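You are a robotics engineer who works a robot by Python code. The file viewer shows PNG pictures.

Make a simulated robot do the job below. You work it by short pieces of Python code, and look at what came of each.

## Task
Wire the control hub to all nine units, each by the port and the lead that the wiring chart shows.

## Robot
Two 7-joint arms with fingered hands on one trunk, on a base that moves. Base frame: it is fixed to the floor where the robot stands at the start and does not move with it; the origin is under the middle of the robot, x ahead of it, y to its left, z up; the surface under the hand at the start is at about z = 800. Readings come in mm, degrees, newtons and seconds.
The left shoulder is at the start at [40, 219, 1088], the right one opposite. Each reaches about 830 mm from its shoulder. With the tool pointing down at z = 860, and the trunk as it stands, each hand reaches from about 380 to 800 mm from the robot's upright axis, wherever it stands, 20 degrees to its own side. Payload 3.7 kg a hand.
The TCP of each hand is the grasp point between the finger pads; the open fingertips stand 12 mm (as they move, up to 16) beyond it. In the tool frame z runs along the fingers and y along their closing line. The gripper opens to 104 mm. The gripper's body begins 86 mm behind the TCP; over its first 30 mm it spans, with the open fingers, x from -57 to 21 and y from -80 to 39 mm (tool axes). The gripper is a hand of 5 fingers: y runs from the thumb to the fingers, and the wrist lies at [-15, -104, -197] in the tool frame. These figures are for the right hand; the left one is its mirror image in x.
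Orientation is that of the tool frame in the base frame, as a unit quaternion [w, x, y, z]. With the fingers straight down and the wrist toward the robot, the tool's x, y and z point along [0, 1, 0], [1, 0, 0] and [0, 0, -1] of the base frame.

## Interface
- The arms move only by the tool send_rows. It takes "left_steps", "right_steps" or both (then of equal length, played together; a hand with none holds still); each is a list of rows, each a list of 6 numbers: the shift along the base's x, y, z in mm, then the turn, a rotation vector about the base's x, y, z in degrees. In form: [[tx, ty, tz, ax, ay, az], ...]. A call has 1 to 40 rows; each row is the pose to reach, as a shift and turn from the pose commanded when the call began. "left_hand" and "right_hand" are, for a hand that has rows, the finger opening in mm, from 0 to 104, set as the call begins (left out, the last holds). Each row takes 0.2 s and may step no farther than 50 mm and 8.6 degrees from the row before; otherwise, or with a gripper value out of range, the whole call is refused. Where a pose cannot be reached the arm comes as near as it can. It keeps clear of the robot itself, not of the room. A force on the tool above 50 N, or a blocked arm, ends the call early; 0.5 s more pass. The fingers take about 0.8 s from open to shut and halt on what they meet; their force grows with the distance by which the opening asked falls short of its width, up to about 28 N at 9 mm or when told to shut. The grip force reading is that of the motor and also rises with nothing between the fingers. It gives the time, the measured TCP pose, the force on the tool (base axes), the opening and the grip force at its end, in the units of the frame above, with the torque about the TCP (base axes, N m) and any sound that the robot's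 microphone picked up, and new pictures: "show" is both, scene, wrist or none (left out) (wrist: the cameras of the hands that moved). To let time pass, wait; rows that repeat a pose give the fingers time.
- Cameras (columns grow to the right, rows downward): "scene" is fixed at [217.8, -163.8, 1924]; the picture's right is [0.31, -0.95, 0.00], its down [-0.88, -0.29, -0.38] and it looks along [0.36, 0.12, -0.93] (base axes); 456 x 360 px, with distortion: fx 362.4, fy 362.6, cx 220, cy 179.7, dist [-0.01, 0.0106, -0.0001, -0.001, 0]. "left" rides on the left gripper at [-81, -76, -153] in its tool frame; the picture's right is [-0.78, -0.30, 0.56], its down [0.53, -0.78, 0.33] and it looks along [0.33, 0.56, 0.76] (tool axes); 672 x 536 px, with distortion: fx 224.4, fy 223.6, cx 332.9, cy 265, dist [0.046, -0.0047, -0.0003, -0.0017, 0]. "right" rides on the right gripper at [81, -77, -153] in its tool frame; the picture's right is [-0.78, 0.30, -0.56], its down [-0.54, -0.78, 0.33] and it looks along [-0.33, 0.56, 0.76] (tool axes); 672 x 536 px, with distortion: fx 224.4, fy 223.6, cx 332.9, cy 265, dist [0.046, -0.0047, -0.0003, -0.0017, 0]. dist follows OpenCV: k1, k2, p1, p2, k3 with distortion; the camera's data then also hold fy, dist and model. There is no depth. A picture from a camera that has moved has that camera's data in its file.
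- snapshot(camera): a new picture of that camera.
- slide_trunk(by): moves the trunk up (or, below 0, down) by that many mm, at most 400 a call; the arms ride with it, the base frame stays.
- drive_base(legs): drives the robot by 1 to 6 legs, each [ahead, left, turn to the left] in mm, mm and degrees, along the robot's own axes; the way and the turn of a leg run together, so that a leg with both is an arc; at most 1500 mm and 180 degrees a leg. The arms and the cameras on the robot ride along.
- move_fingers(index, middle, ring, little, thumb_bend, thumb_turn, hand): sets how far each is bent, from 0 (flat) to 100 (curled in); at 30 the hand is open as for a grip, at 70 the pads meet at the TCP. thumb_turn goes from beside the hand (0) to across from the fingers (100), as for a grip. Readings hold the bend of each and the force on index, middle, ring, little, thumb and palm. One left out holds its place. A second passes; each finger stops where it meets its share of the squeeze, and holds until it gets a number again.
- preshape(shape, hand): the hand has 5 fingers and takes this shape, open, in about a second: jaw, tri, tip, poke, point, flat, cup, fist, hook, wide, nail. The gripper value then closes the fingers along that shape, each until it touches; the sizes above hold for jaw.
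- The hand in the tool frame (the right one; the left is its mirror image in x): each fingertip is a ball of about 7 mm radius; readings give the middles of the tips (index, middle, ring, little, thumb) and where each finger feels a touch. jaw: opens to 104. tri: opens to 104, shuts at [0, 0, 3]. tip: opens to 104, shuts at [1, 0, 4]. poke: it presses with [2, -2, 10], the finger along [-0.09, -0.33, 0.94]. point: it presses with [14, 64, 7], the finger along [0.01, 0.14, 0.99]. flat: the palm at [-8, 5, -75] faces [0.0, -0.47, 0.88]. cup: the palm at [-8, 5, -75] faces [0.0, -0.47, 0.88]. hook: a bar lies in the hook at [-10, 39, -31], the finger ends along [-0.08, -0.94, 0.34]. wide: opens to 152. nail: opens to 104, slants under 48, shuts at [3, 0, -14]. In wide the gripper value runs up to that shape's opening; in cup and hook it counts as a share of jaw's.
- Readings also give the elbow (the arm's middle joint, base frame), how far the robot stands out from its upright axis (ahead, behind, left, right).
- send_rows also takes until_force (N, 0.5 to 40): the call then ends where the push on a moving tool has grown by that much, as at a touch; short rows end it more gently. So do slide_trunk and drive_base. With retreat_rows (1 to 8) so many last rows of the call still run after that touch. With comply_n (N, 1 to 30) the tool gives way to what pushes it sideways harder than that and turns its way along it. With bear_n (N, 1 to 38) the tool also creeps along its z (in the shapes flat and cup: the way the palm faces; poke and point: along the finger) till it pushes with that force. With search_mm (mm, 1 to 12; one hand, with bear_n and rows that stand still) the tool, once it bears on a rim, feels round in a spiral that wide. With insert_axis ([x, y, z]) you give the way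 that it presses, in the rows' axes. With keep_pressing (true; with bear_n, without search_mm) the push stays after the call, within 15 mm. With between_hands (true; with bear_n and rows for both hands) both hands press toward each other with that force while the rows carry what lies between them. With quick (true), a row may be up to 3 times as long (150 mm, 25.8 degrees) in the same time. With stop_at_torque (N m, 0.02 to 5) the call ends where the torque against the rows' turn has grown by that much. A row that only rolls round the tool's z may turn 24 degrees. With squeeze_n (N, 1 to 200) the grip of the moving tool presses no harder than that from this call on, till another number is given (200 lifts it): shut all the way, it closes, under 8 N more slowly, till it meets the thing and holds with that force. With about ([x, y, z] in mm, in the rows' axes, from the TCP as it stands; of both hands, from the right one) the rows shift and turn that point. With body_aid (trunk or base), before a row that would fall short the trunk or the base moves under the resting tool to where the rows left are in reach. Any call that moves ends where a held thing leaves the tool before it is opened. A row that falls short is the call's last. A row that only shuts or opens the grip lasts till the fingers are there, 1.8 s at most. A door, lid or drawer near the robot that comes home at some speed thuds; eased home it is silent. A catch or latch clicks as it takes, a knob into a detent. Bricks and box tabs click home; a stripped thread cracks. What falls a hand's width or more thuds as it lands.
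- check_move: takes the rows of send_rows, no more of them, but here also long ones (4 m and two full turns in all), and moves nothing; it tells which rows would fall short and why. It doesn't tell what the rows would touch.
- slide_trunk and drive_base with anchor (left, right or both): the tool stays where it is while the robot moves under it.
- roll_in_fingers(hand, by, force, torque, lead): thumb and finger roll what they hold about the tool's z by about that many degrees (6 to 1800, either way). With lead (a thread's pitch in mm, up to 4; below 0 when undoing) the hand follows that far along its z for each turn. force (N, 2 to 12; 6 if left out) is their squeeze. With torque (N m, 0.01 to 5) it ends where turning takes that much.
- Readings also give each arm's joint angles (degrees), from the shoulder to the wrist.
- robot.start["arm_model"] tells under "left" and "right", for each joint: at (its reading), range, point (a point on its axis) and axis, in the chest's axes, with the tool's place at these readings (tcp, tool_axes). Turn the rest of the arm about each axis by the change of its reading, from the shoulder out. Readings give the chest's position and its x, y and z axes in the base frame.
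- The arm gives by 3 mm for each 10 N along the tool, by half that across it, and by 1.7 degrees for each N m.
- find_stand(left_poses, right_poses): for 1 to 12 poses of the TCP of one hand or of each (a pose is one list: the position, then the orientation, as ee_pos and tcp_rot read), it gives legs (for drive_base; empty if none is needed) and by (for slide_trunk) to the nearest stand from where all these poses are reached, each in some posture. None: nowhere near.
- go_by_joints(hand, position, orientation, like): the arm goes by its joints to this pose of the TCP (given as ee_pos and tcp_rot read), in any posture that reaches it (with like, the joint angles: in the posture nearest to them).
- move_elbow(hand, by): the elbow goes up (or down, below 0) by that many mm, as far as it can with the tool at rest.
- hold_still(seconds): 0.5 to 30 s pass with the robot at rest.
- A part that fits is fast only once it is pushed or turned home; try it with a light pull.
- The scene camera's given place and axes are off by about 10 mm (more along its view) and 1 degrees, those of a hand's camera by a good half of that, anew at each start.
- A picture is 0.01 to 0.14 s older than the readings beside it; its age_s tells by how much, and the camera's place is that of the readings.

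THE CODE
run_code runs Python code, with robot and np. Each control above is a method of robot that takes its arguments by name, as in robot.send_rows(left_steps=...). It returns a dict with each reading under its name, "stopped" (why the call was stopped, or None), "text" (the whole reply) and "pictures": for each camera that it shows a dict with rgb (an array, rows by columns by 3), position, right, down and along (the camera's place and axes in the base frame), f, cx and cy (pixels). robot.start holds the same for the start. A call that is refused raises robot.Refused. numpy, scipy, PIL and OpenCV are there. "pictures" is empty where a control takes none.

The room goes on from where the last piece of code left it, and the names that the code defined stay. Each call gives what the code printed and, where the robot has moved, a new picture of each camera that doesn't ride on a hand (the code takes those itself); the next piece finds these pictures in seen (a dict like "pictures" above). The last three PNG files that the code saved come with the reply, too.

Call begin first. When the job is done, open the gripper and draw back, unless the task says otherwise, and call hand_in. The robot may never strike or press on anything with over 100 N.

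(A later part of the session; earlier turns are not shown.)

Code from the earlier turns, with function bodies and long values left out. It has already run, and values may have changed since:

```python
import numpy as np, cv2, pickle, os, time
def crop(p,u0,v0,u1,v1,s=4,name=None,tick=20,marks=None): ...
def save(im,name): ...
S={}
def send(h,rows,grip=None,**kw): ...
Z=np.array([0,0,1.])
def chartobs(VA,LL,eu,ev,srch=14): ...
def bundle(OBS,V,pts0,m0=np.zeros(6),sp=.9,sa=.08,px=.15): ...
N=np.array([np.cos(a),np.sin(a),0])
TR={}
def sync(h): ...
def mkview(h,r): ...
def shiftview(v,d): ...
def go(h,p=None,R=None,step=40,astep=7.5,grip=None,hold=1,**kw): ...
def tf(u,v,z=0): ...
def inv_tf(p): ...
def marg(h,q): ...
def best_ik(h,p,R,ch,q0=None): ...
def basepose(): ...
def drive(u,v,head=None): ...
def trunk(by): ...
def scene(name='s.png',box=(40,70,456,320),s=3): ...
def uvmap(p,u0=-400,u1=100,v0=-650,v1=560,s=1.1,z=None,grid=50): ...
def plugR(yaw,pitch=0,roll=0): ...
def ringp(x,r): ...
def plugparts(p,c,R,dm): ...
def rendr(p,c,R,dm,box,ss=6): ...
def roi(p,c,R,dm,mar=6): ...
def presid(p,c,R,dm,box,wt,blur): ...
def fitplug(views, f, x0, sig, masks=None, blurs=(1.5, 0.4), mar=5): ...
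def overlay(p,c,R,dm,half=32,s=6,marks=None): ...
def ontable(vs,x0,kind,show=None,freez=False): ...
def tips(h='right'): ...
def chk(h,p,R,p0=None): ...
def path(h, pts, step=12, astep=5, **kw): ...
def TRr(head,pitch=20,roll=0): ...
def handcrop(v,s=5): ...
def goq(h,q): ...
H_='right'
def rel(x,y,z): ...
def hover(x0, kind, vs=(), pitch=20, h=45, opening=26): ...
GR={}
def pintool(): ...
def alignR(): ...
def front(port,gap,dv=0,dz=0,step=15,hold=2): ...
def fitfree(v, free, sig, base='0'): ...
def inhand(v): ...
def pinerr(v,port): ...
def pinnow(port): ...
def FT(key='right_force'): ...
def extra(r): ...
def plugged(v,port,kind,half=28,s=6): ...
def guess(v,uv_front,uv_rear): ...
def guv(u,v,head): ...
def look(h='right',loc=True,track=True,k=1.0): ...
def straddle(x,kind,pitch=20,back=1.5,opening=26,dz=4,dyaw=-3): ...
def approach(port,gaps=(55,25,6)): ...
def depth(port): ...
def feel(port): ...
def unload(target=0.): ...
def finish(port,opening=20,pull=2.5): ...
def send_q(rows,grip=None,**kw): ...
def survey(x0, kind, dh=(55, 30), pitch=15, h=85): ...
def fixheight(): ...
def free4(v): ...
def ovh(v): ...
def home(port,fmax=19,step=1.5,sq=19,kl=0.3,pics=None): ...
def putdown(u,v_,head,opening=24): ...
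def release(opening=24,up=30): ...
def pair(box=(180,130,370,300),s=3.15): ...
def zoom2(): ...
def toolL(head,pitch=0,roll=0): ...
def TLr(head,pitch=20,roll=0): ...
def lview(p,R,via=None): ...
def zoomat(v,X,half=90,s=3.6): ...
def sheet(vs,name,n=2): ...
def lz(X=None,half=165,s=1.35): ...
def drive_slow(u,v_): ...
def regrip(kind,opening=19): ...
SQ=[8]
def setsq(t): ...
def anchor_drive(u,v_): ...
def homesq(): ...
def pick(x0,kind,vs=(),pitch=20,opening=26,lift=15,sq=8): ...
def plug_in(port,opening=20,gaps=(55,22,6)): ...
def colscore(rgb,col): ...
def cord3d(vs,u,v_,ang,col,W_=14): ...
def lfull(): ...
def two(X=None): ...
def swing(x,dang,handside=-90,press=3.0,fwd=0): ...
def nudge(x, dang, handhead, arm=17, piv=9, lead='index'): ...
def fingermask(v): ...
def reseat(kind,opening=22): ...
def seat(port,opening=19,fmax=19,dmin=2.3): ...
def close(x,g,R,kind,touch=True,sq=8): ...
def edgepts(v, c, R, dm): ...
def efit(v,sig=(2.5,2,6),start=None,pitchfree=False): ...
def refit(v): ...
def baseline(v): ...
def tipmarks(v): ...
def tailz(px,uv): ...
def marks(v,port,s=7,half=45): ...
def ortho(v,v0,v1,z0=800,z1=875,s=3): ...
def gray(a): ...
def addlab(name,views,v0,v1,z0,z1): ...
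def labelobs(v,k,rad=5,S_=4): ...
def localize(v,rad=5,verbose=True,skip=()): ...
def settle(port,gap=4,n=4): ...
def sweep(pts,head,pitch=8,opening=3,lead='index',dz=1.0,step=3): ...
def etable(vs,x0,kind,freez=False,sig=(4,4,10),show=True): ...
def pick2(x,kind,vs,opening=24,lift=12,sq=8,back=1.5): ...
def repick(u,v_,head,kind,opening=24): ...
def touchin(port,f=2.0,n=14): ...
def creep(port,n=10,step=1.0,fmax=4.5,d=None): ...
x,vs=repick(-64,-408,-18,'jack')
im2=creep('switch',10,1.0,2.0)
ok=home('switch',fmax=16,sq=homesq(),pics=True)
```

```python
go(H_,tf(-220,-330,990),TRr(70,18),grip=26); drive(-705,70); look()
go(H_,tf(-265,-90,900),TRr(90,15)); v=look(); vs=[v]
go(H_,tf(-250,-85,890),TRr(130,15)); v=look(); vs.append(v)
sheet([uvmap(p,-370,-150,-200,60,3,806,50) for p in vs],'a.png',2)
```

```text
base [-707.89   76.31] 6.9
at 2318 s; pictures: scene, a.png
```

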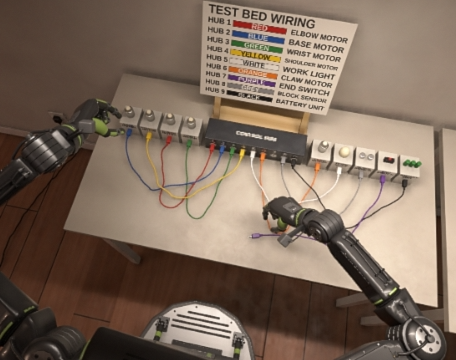

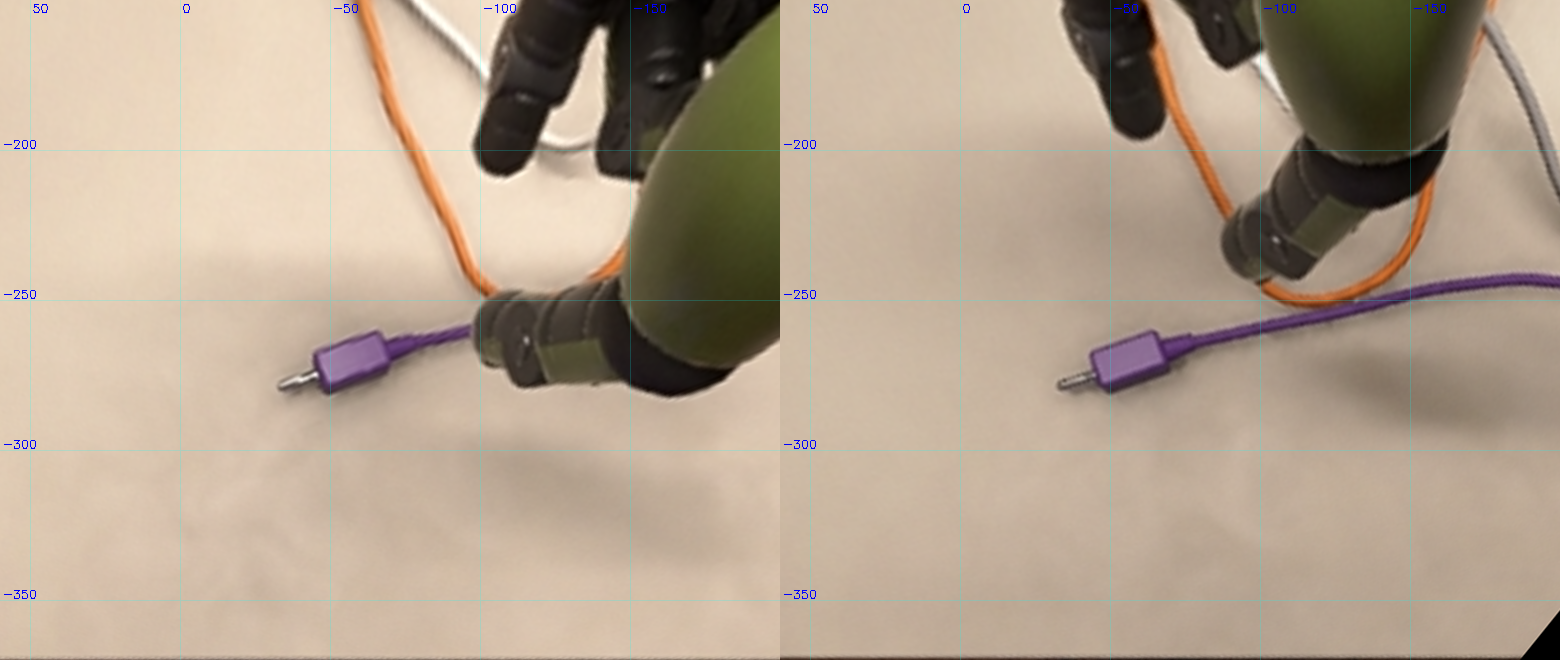

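```python
x,ims=etable(vs,guv(-270,-57,108),'jack'); sheet(ims,'b.png',3)
ok=pick2(x,'jack',vs,back=1.0); print(ok)
if ok:
    path(H_,[(tf(-268,-60,870),TRr(100,20)),(tf(-240,-65,925),TRr(70,20))],step=9,astep=4)
    anchor_drive(-655,200); look()
    path(H_,[(tf(-170,-68,925),TRr(35,20)),(tf(-115,-68,875),TRr(0,20))],step=9,astep=4)
    setsq(8); VERB=True
    ims=approach('h7',(76,60,22,6)); VERB=False; print('axis',GR['R'][:,0],tips())
    ims.append(settle('h7',3)); sheet(ims,'a.png',5)
```

```text
eplug [-270.29  -56.09  805.8 ] 109.9 score 0.61
  eplug [-270.24  -56.05  805.8 ] 109.8 score 0.56
  eplug [-270.19  -56.08  805.8 ] 109.7 score 0.57
  touch z 810.6
  squeeze asked 8 got 8.1 8.1
  baseline [-3.28  0.12 -0.1 ] 0.47 c [-1.79  0.05  6.08] tips [ 1.  10.7  4.5] [ -0.5 -12.3   3.1]
  plug z on table 807.8
  baseline [-3.14  0.19 -0.12] 0.52 c [-1.66 -0.03  6.12] tips [ 1.  10.7  4.5] [ -0.5 -12.3   3.1]
True
  base None [-654.79  207.92    0.  ] hand [-236.66  -62.94  926.5 ]
  squeeze asked 8 got 8.1 8.0
  localize ['h7', 'Lh9', 'Lh8', 'Lh7', 'Lh6', 'Lh5', 'Lh4'] d [ 0.6  -0.14  1.39  0.04 -0.02  0.03] res 0.2 0.31
  refit [ 0.12  0.42 -0.96] 0.58
  gap 76 pin [-75.95   0.37  -0.58] F [-0.06 -0.07 -0.81]
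  localize ['h7', 'Lh9', 'Lh8', 'Lh7', 'Lh6', 'Lh5', 'Lh4'] d [ 0.4   0.27  0.67  0.06 -0.02  0.  ] res 0.24 0.37
  refit [ 0.25  1.28 -1.89] 0.58
  gap 60 pin [-59.72   0.21   0.1 ] F [ 0.03 -0.28 -0.77]
  localize: too few []
  refit [-0.87  1.32 -0.65] 0.56
  gap 22 pin [-23.51  -0.54  -0.4 ] F [-0.03  0.09 -0.42]
  localize: too few []
  gap 6 pin [-6.29  0.34  0.25] F [ 0.69 -0.41 -0.12]
axis [ 0.94 -0.04  0.34] (array([0.6, 9.7, 4.2]), array([  0.9, -12.5,   2.5]))
  refit [-1.22  0.71  2.96] 0.55
  settle 1.02 [-3.69  0.89  0.75]
  refit [-0.13  0.53  4.78] 0.53
  settle 0.69 [-2.45  2.1  -0.61]
  refit [-1.1   0.79  3.71] 0.55
  settle 0.27 [-2.57  0.79 -1.36]
at 2348 s; pictures: scene, b.png, p.png, a.png
```

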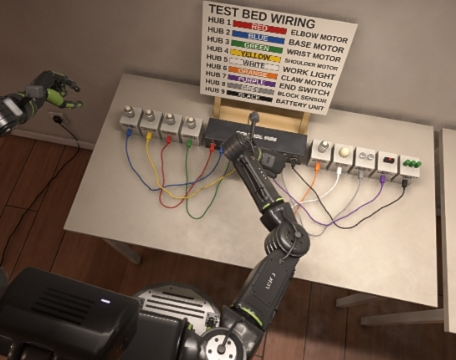

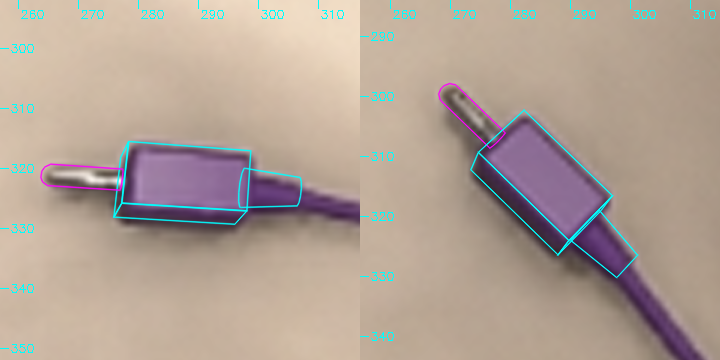

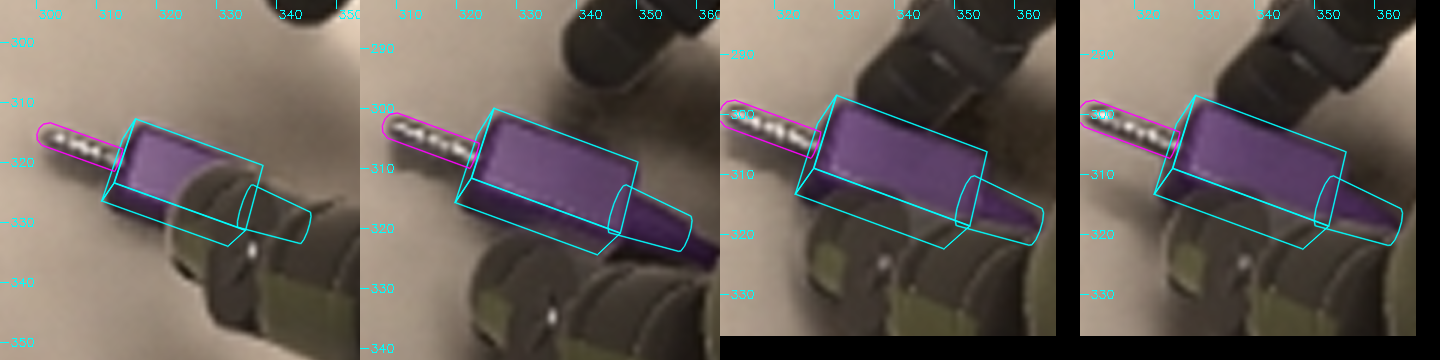

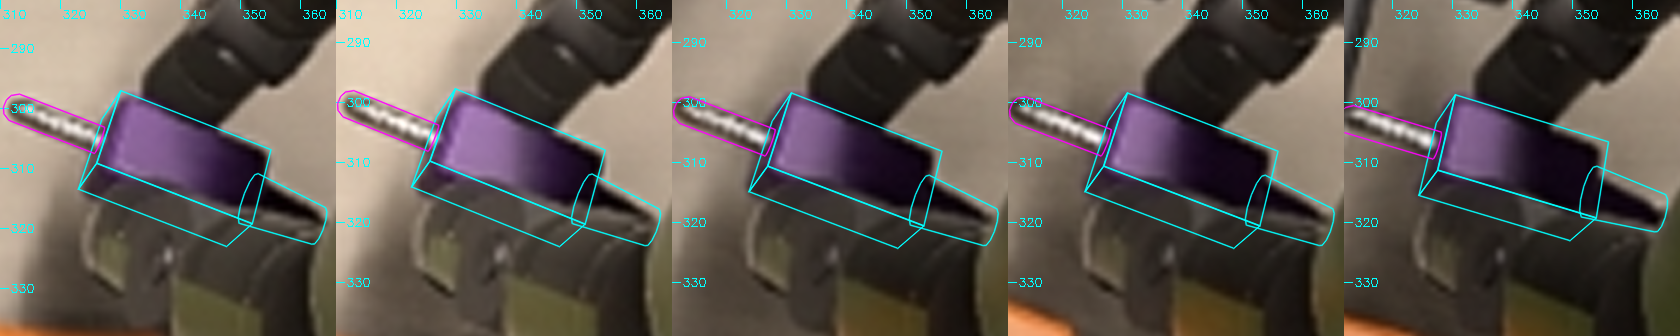

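```python
im2=creep('h7',10,1.0,2.0); sheet(im2[-8:],'a.png',4)
```

```text
creep -1.0:0.0(-0.3,-0.0|-0.3,8) -0.2:-0.2(0.2,-0.0|-0.3,8) 1.3:0.8(0.2,-0.1|-0.3,8) 1.2:0.3(0.1,-0.2|-0.3,8) 2.7:1.4(0.5,-0.3|-0.3,8) 3.7:1.9(0.8,-0.1|-0.3,8) 3.8:2.8(0.1,-0.1|-2.0,7)
at 2353 s; pictures: scene, a.png
```

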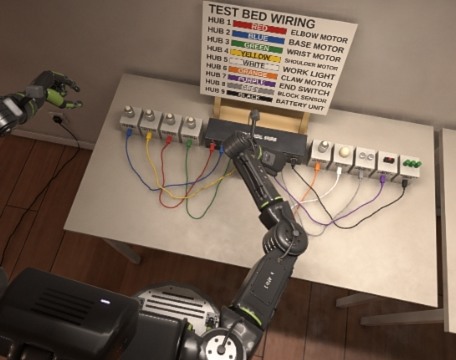

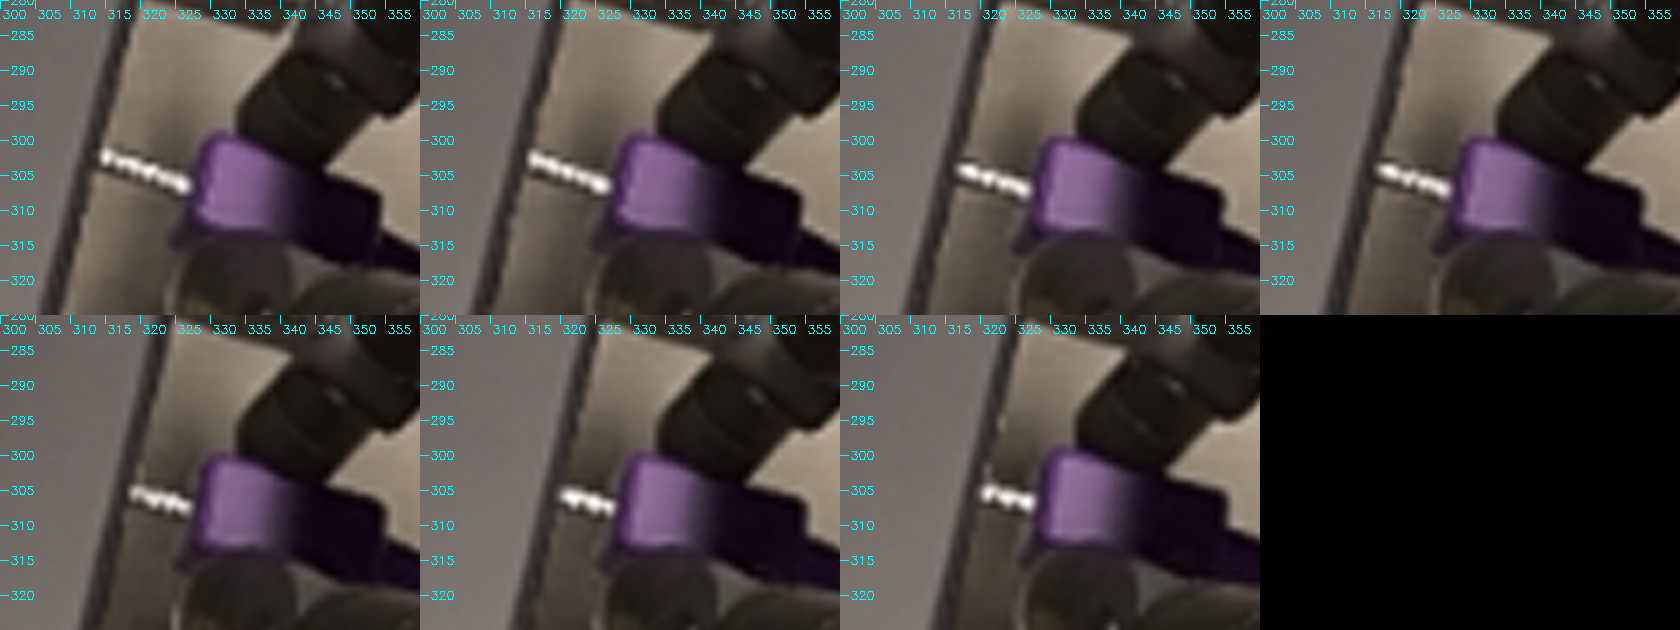

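```python
ok=home('h7',fmax=6.5,sq=homesq(),pics=True); print(ok)
if not ok:
    print(unload()); send(H_,[[0]*6]*5,17); v=look(loc=False); a=crop(v,300,280,365,335,7,tick=5); print(S['right_finger forces'],S['right_width'])
    send(H_,[np.r_[-N*3.5,0,0,0]]*3); v=look(loc=False); b=crop(v,300,280,365,335,7,tick=5); print(pinerr(v,'h7'),tipmarks(v))
    sheet([a,b],'a.png',2)
```

```text
home 4.9:4.3(0.6,0.3|-0.6) 6.8:2.9(-0.5,-0.1|0.4) 7.2:5.7(-0.6,0.4|0.0) 7.6:7.3(-0.9,0.5|-0.5) | lat [1.62 0.59]
False
[ 0.48  0.09 -0.47]
[0.0, 0.0, 0.1, 0.0, 0.1, 0.0] 17.8
[ 1.63  0.44 -0.81] [array([-25.1, -84.1, 837.3]), array([-21. , -51.2, 838.8])]
at 2362 s; pictures: scene, h.png, a.png
```

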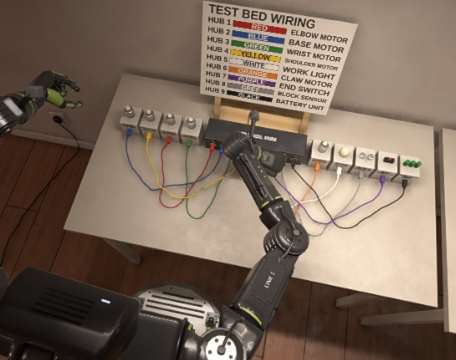

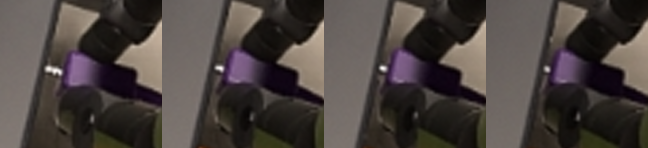

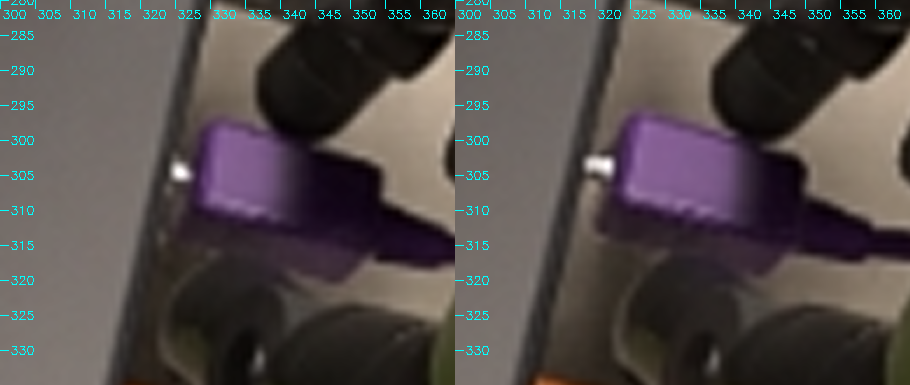

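```python
SQ[0]=8; send(H_,[[0]*6]*8,0,squeeze_n=8); setsq(8); v=look(loc=False); im0=baseline(v); print(FT('right_mean force'),pinerr(v,'h7'))
ok=home('h7',fmax=16,sq=homesq(),pics=True); print(ok)
if ok:
    va,im=finish('h7',opening=18); sheet([im0,im],'a.png',2)
```

```text
squeeze asked 8 got 7.6 6.6
  baseline [-0.35  0.9   3.86] 0.44 c [ 0.93 -0.88  7.07] tips [ 1.7 10.7  4.3] [ -0.2 -13.1   3.8]
[-0.34 -0.76  0.18] [ 5.51  0.21 -1.  ]
  home 7.3:3.6(-0.7,0.5|-2.0) 7.8:4.1(-0.7,0.7|-1.4) 8.9:5.8(-1.2,0.4|-0.5) 10.5:7.7(-1.9,0.6|-2.0) 10.4:10.1(-1.6,0.8|-1.3) 11.8:9.1(-2.6,0.4|-1.3) 13.5:9.6(-2.9,0.7|-1.3)['heard: snap'] 15.1:10.5(-3.0,0.6|-0.8) 15.1:13.8(-3.9,0.6|-0.8) | lat [ 1.19 -1.19]
True
  unloaded [ 0.32  0.43 -0.25] [12.23 -0.96  0.04]
  pull [ 2.78 -0.27  0.78] [11.72 -0.74 -0.72]
  open 18.7 [0.0, 0.0, 0.1, 0.0, 0.0, 0.0] [-0.55  0.08 -0.15] []
at 2388 s; pictures: scene, h.png, a.png
```

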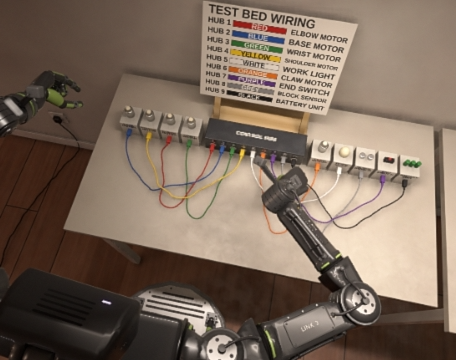

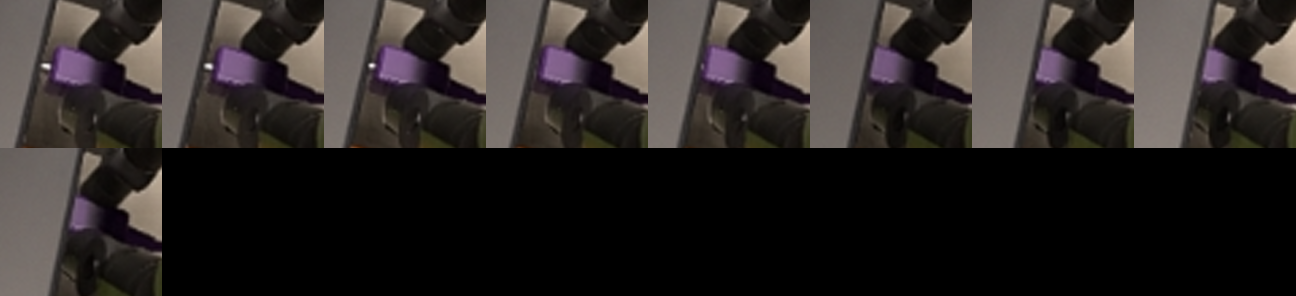

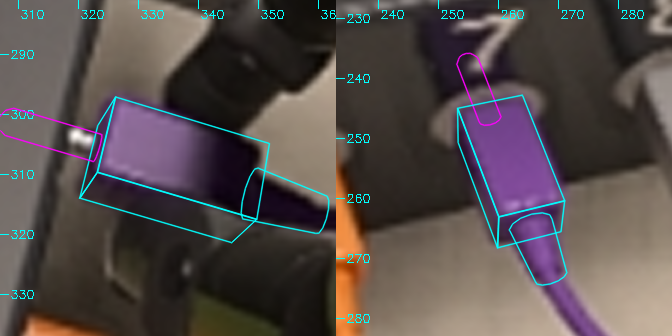

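```python
def inspect_at(v_,hd=35,u=-85,z=900):
    go(H_,tf(u,v_,z),TRr(hd,20),grip=26,hold=2); return look()
def strip(v,v0,v1): 
    im=uvmap(v,-45,22,v0,v1,4.4,841.5,1000); return im
va1=inspect_at(-130); va2=inspect_at(10); 
go(H_,tf(-130,-150,950),TRr(35,20)); drive(-665,-60); look()
va3=inspect_at(-290); va4=inspect_at(-470)
sheet([strip(va2,-20,165),strip(va1,-165,20),strip(va3,-385,-185),strip(va4,-530,-330)],'a.png',2)
```

```text
base [-666.56  -61.28] 7.3
  off target right [ 1.5  6.9 -0.6] 0.4
at 2397 s; pictures: scene, a.png
```

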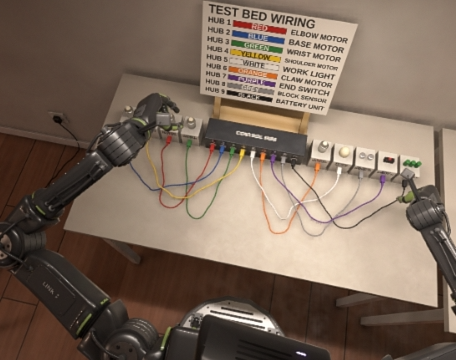

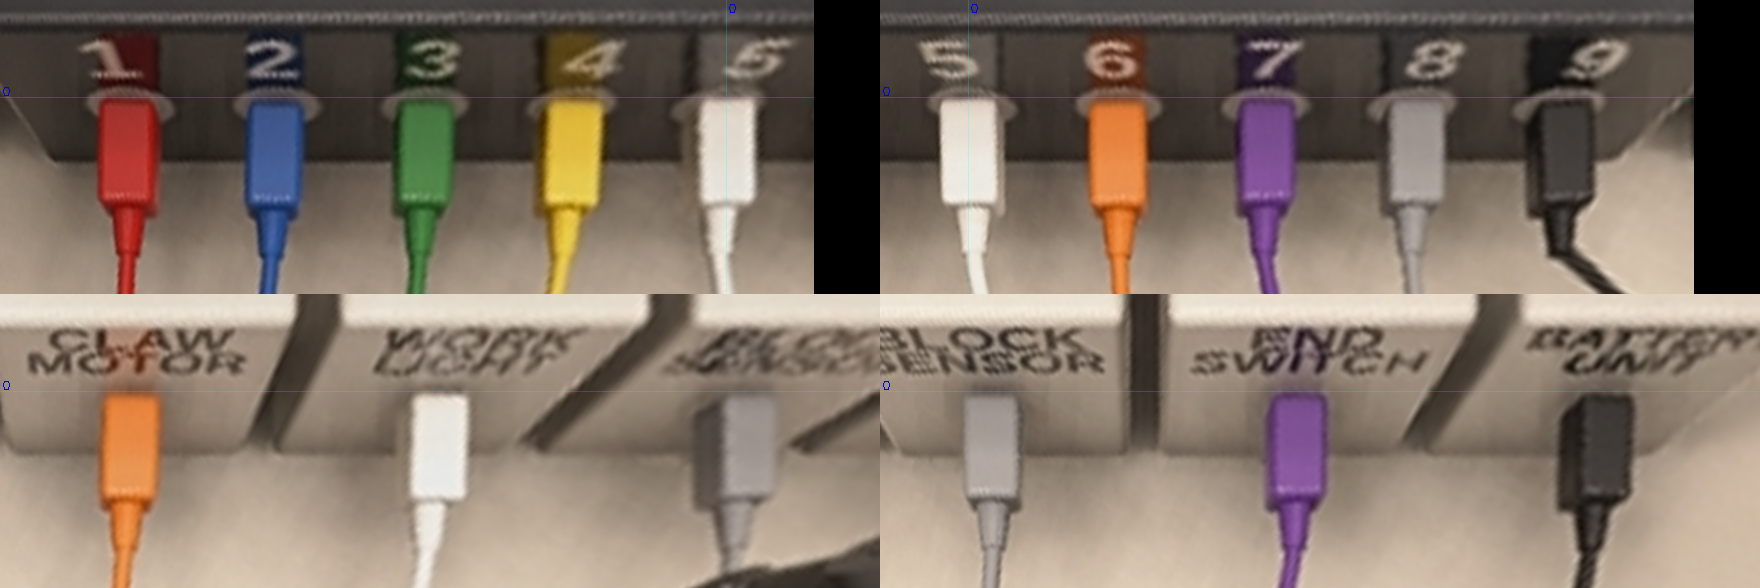

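```python
go(H_,tf(-190,-330,1000),TRr(45,20)); drive(-680,200); drive(-680,480); look()
va5=inspect_at(190); va6=inspect_at(320)
go(H_,tf(-260,150,1020),TRr(75,35)); drive(-720,200); vo=look()
sheet([strip(va6,325,455),strip(va5,185,315)],'a.png',2)
save(cv2.resize(vo['rgb'],None,fx=2,fy=2,interpolation=cv2.INTER_CUBIC),'b.png')
```

```text
base [-677.87  198.89] 6.7
  base [-680.29  473.44] 6.8
  off target right [ 7.8 -1.3 -3.3] 0.2
  base [-718.81  201.76] 7.6
at 2411 s; pictures: scene, a.png, b.png
```

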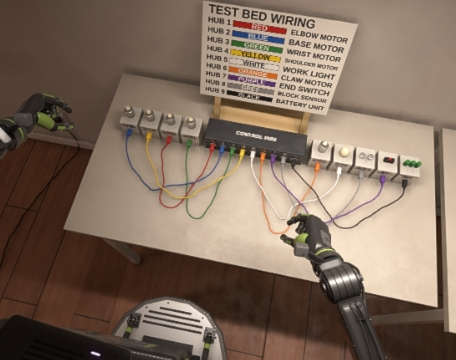

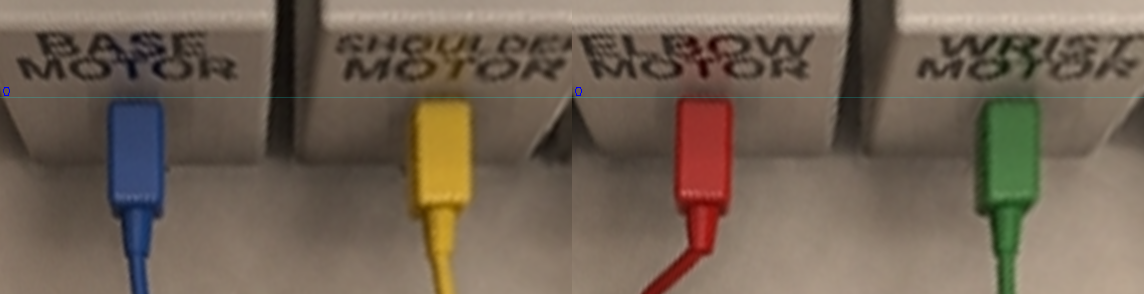

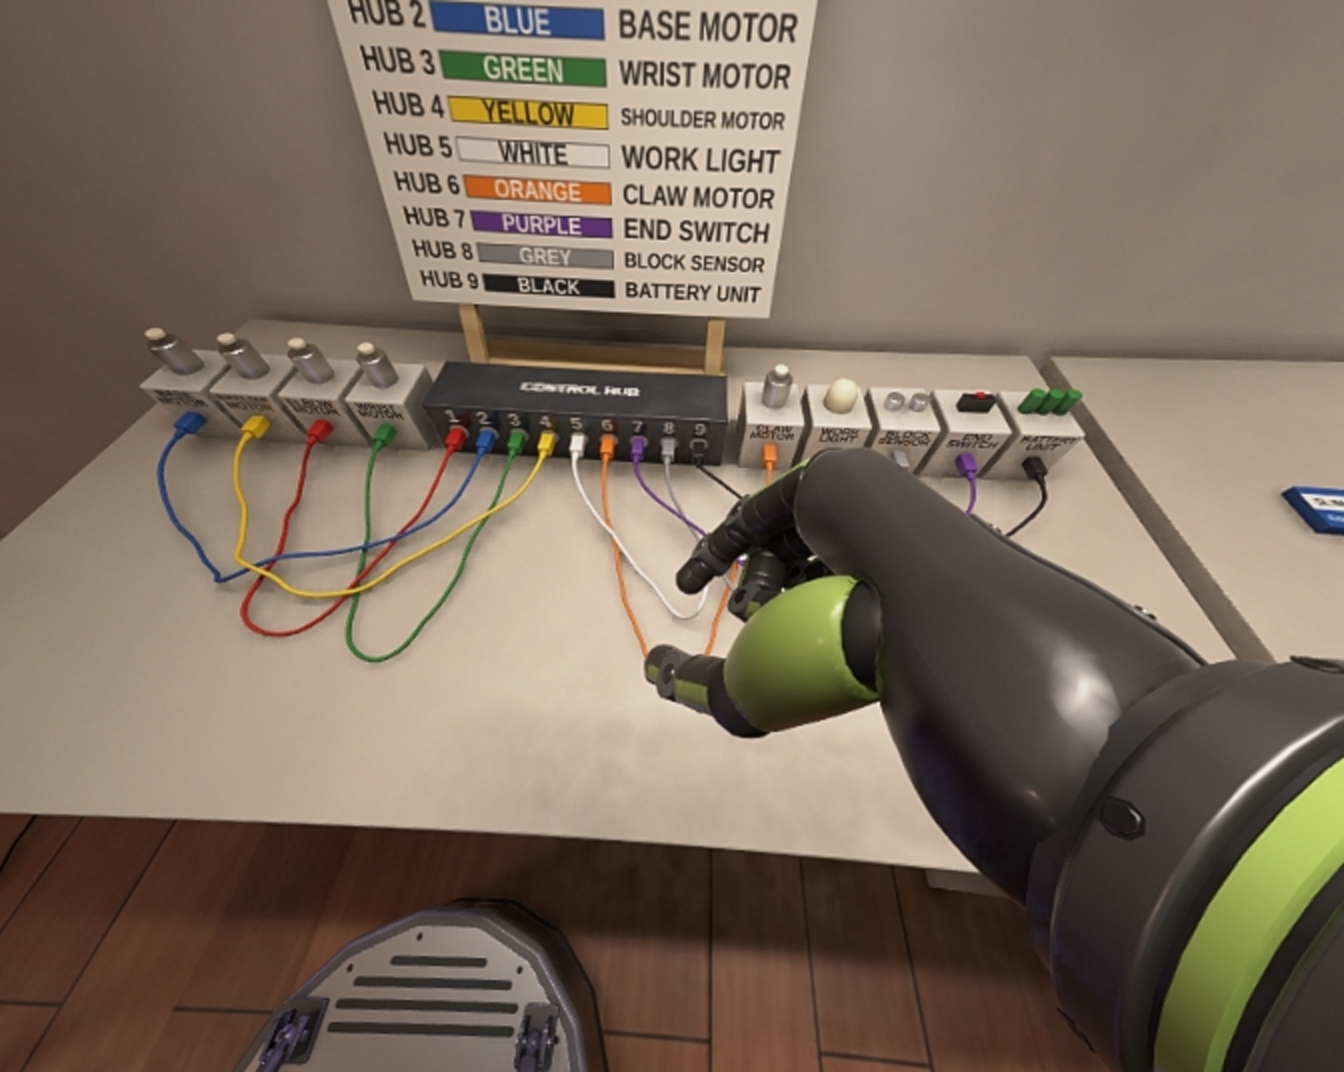

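```python
print(inv_tf(np.array([0,0,0.])))
go(H_,TR[H_][0]+Z*60-N*30,None,grip=104)
robot.send_rows(left_steps=[[0]*6]*4,left_hand=104)
drive(-800,110)
r=robot.hold_still(seconds=4); print(r['text'][-600:])
sc=robot.snapshot(camera='scene')['pictures']['scene']
s0=robot.start['pictures']['scene']
sheet([cv2.resize(p['rgb'],None,fx=2,fy=2,interpolation=cv2.INTER_CUBIC) for p in (s0,sc)],'a.png',2)
```

```text
[-760.55  171.2     0.  ]
  base [-801.99  104.58] 6.2
right_shape: tip
right_bend: [31.0, 93.0, 95.0, 96.0, 34.0, 97.0]
right_finger forces: [0.0, 0.1, 0.0, 0.0, 0.0, 0.1]
right_fingertips: [[0.5, 55.5, 2.6], [-9.6, -3.3, -46.5], [-25.1, -7.1, -54.8], [-36.5, -8.0, -61.7], [-0.3, -59.3, 2.4]]
right_joint angles: [69.6, 104.2, -50.9, 127.8, 100.9, -53.1, 55.7]
right_elbow: [11.4, -600.4, 1169.7]
trunk travel left (down, up): [-374.0, 98.0]
robot x, y, heading: [-33.5, -70.8, 6.3]
stands out: [625.0, 361.0, 565.0, 600.0]
chest position: [-32.9, -70.8, 1136.2]
chest axes: [[0.9939, 0.1106, -0.0006], [-0.1106, 0.9939, 0.0004], [0.0007, -0.0003, 1.0]]
at 2422 s; pictures: scene, a.png
```

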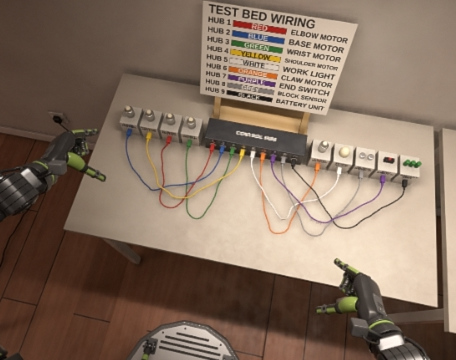

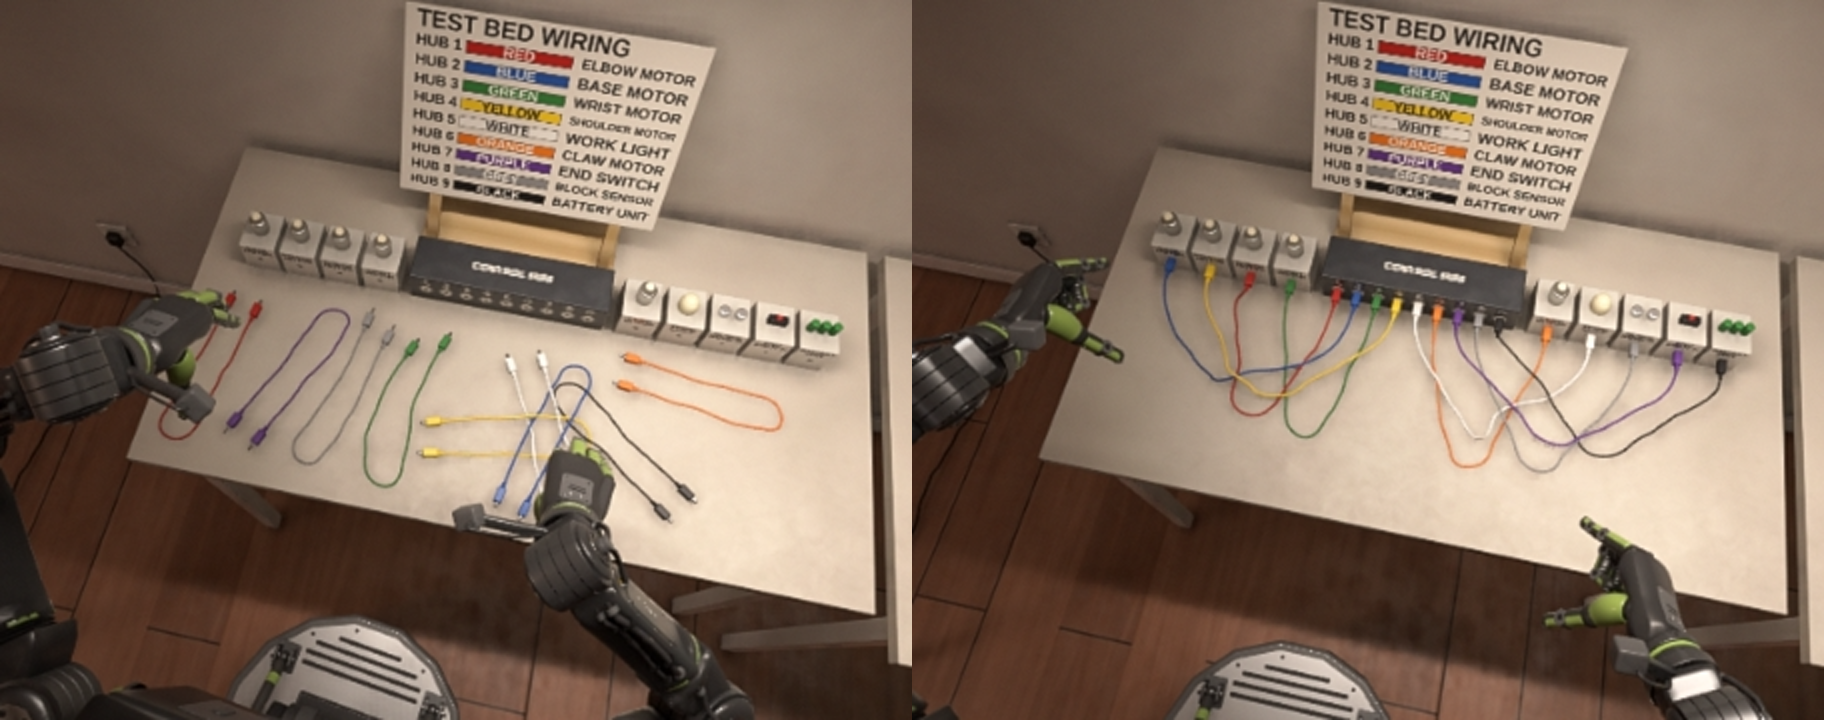

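Request:
hand_in()

```text
Handed in.
```

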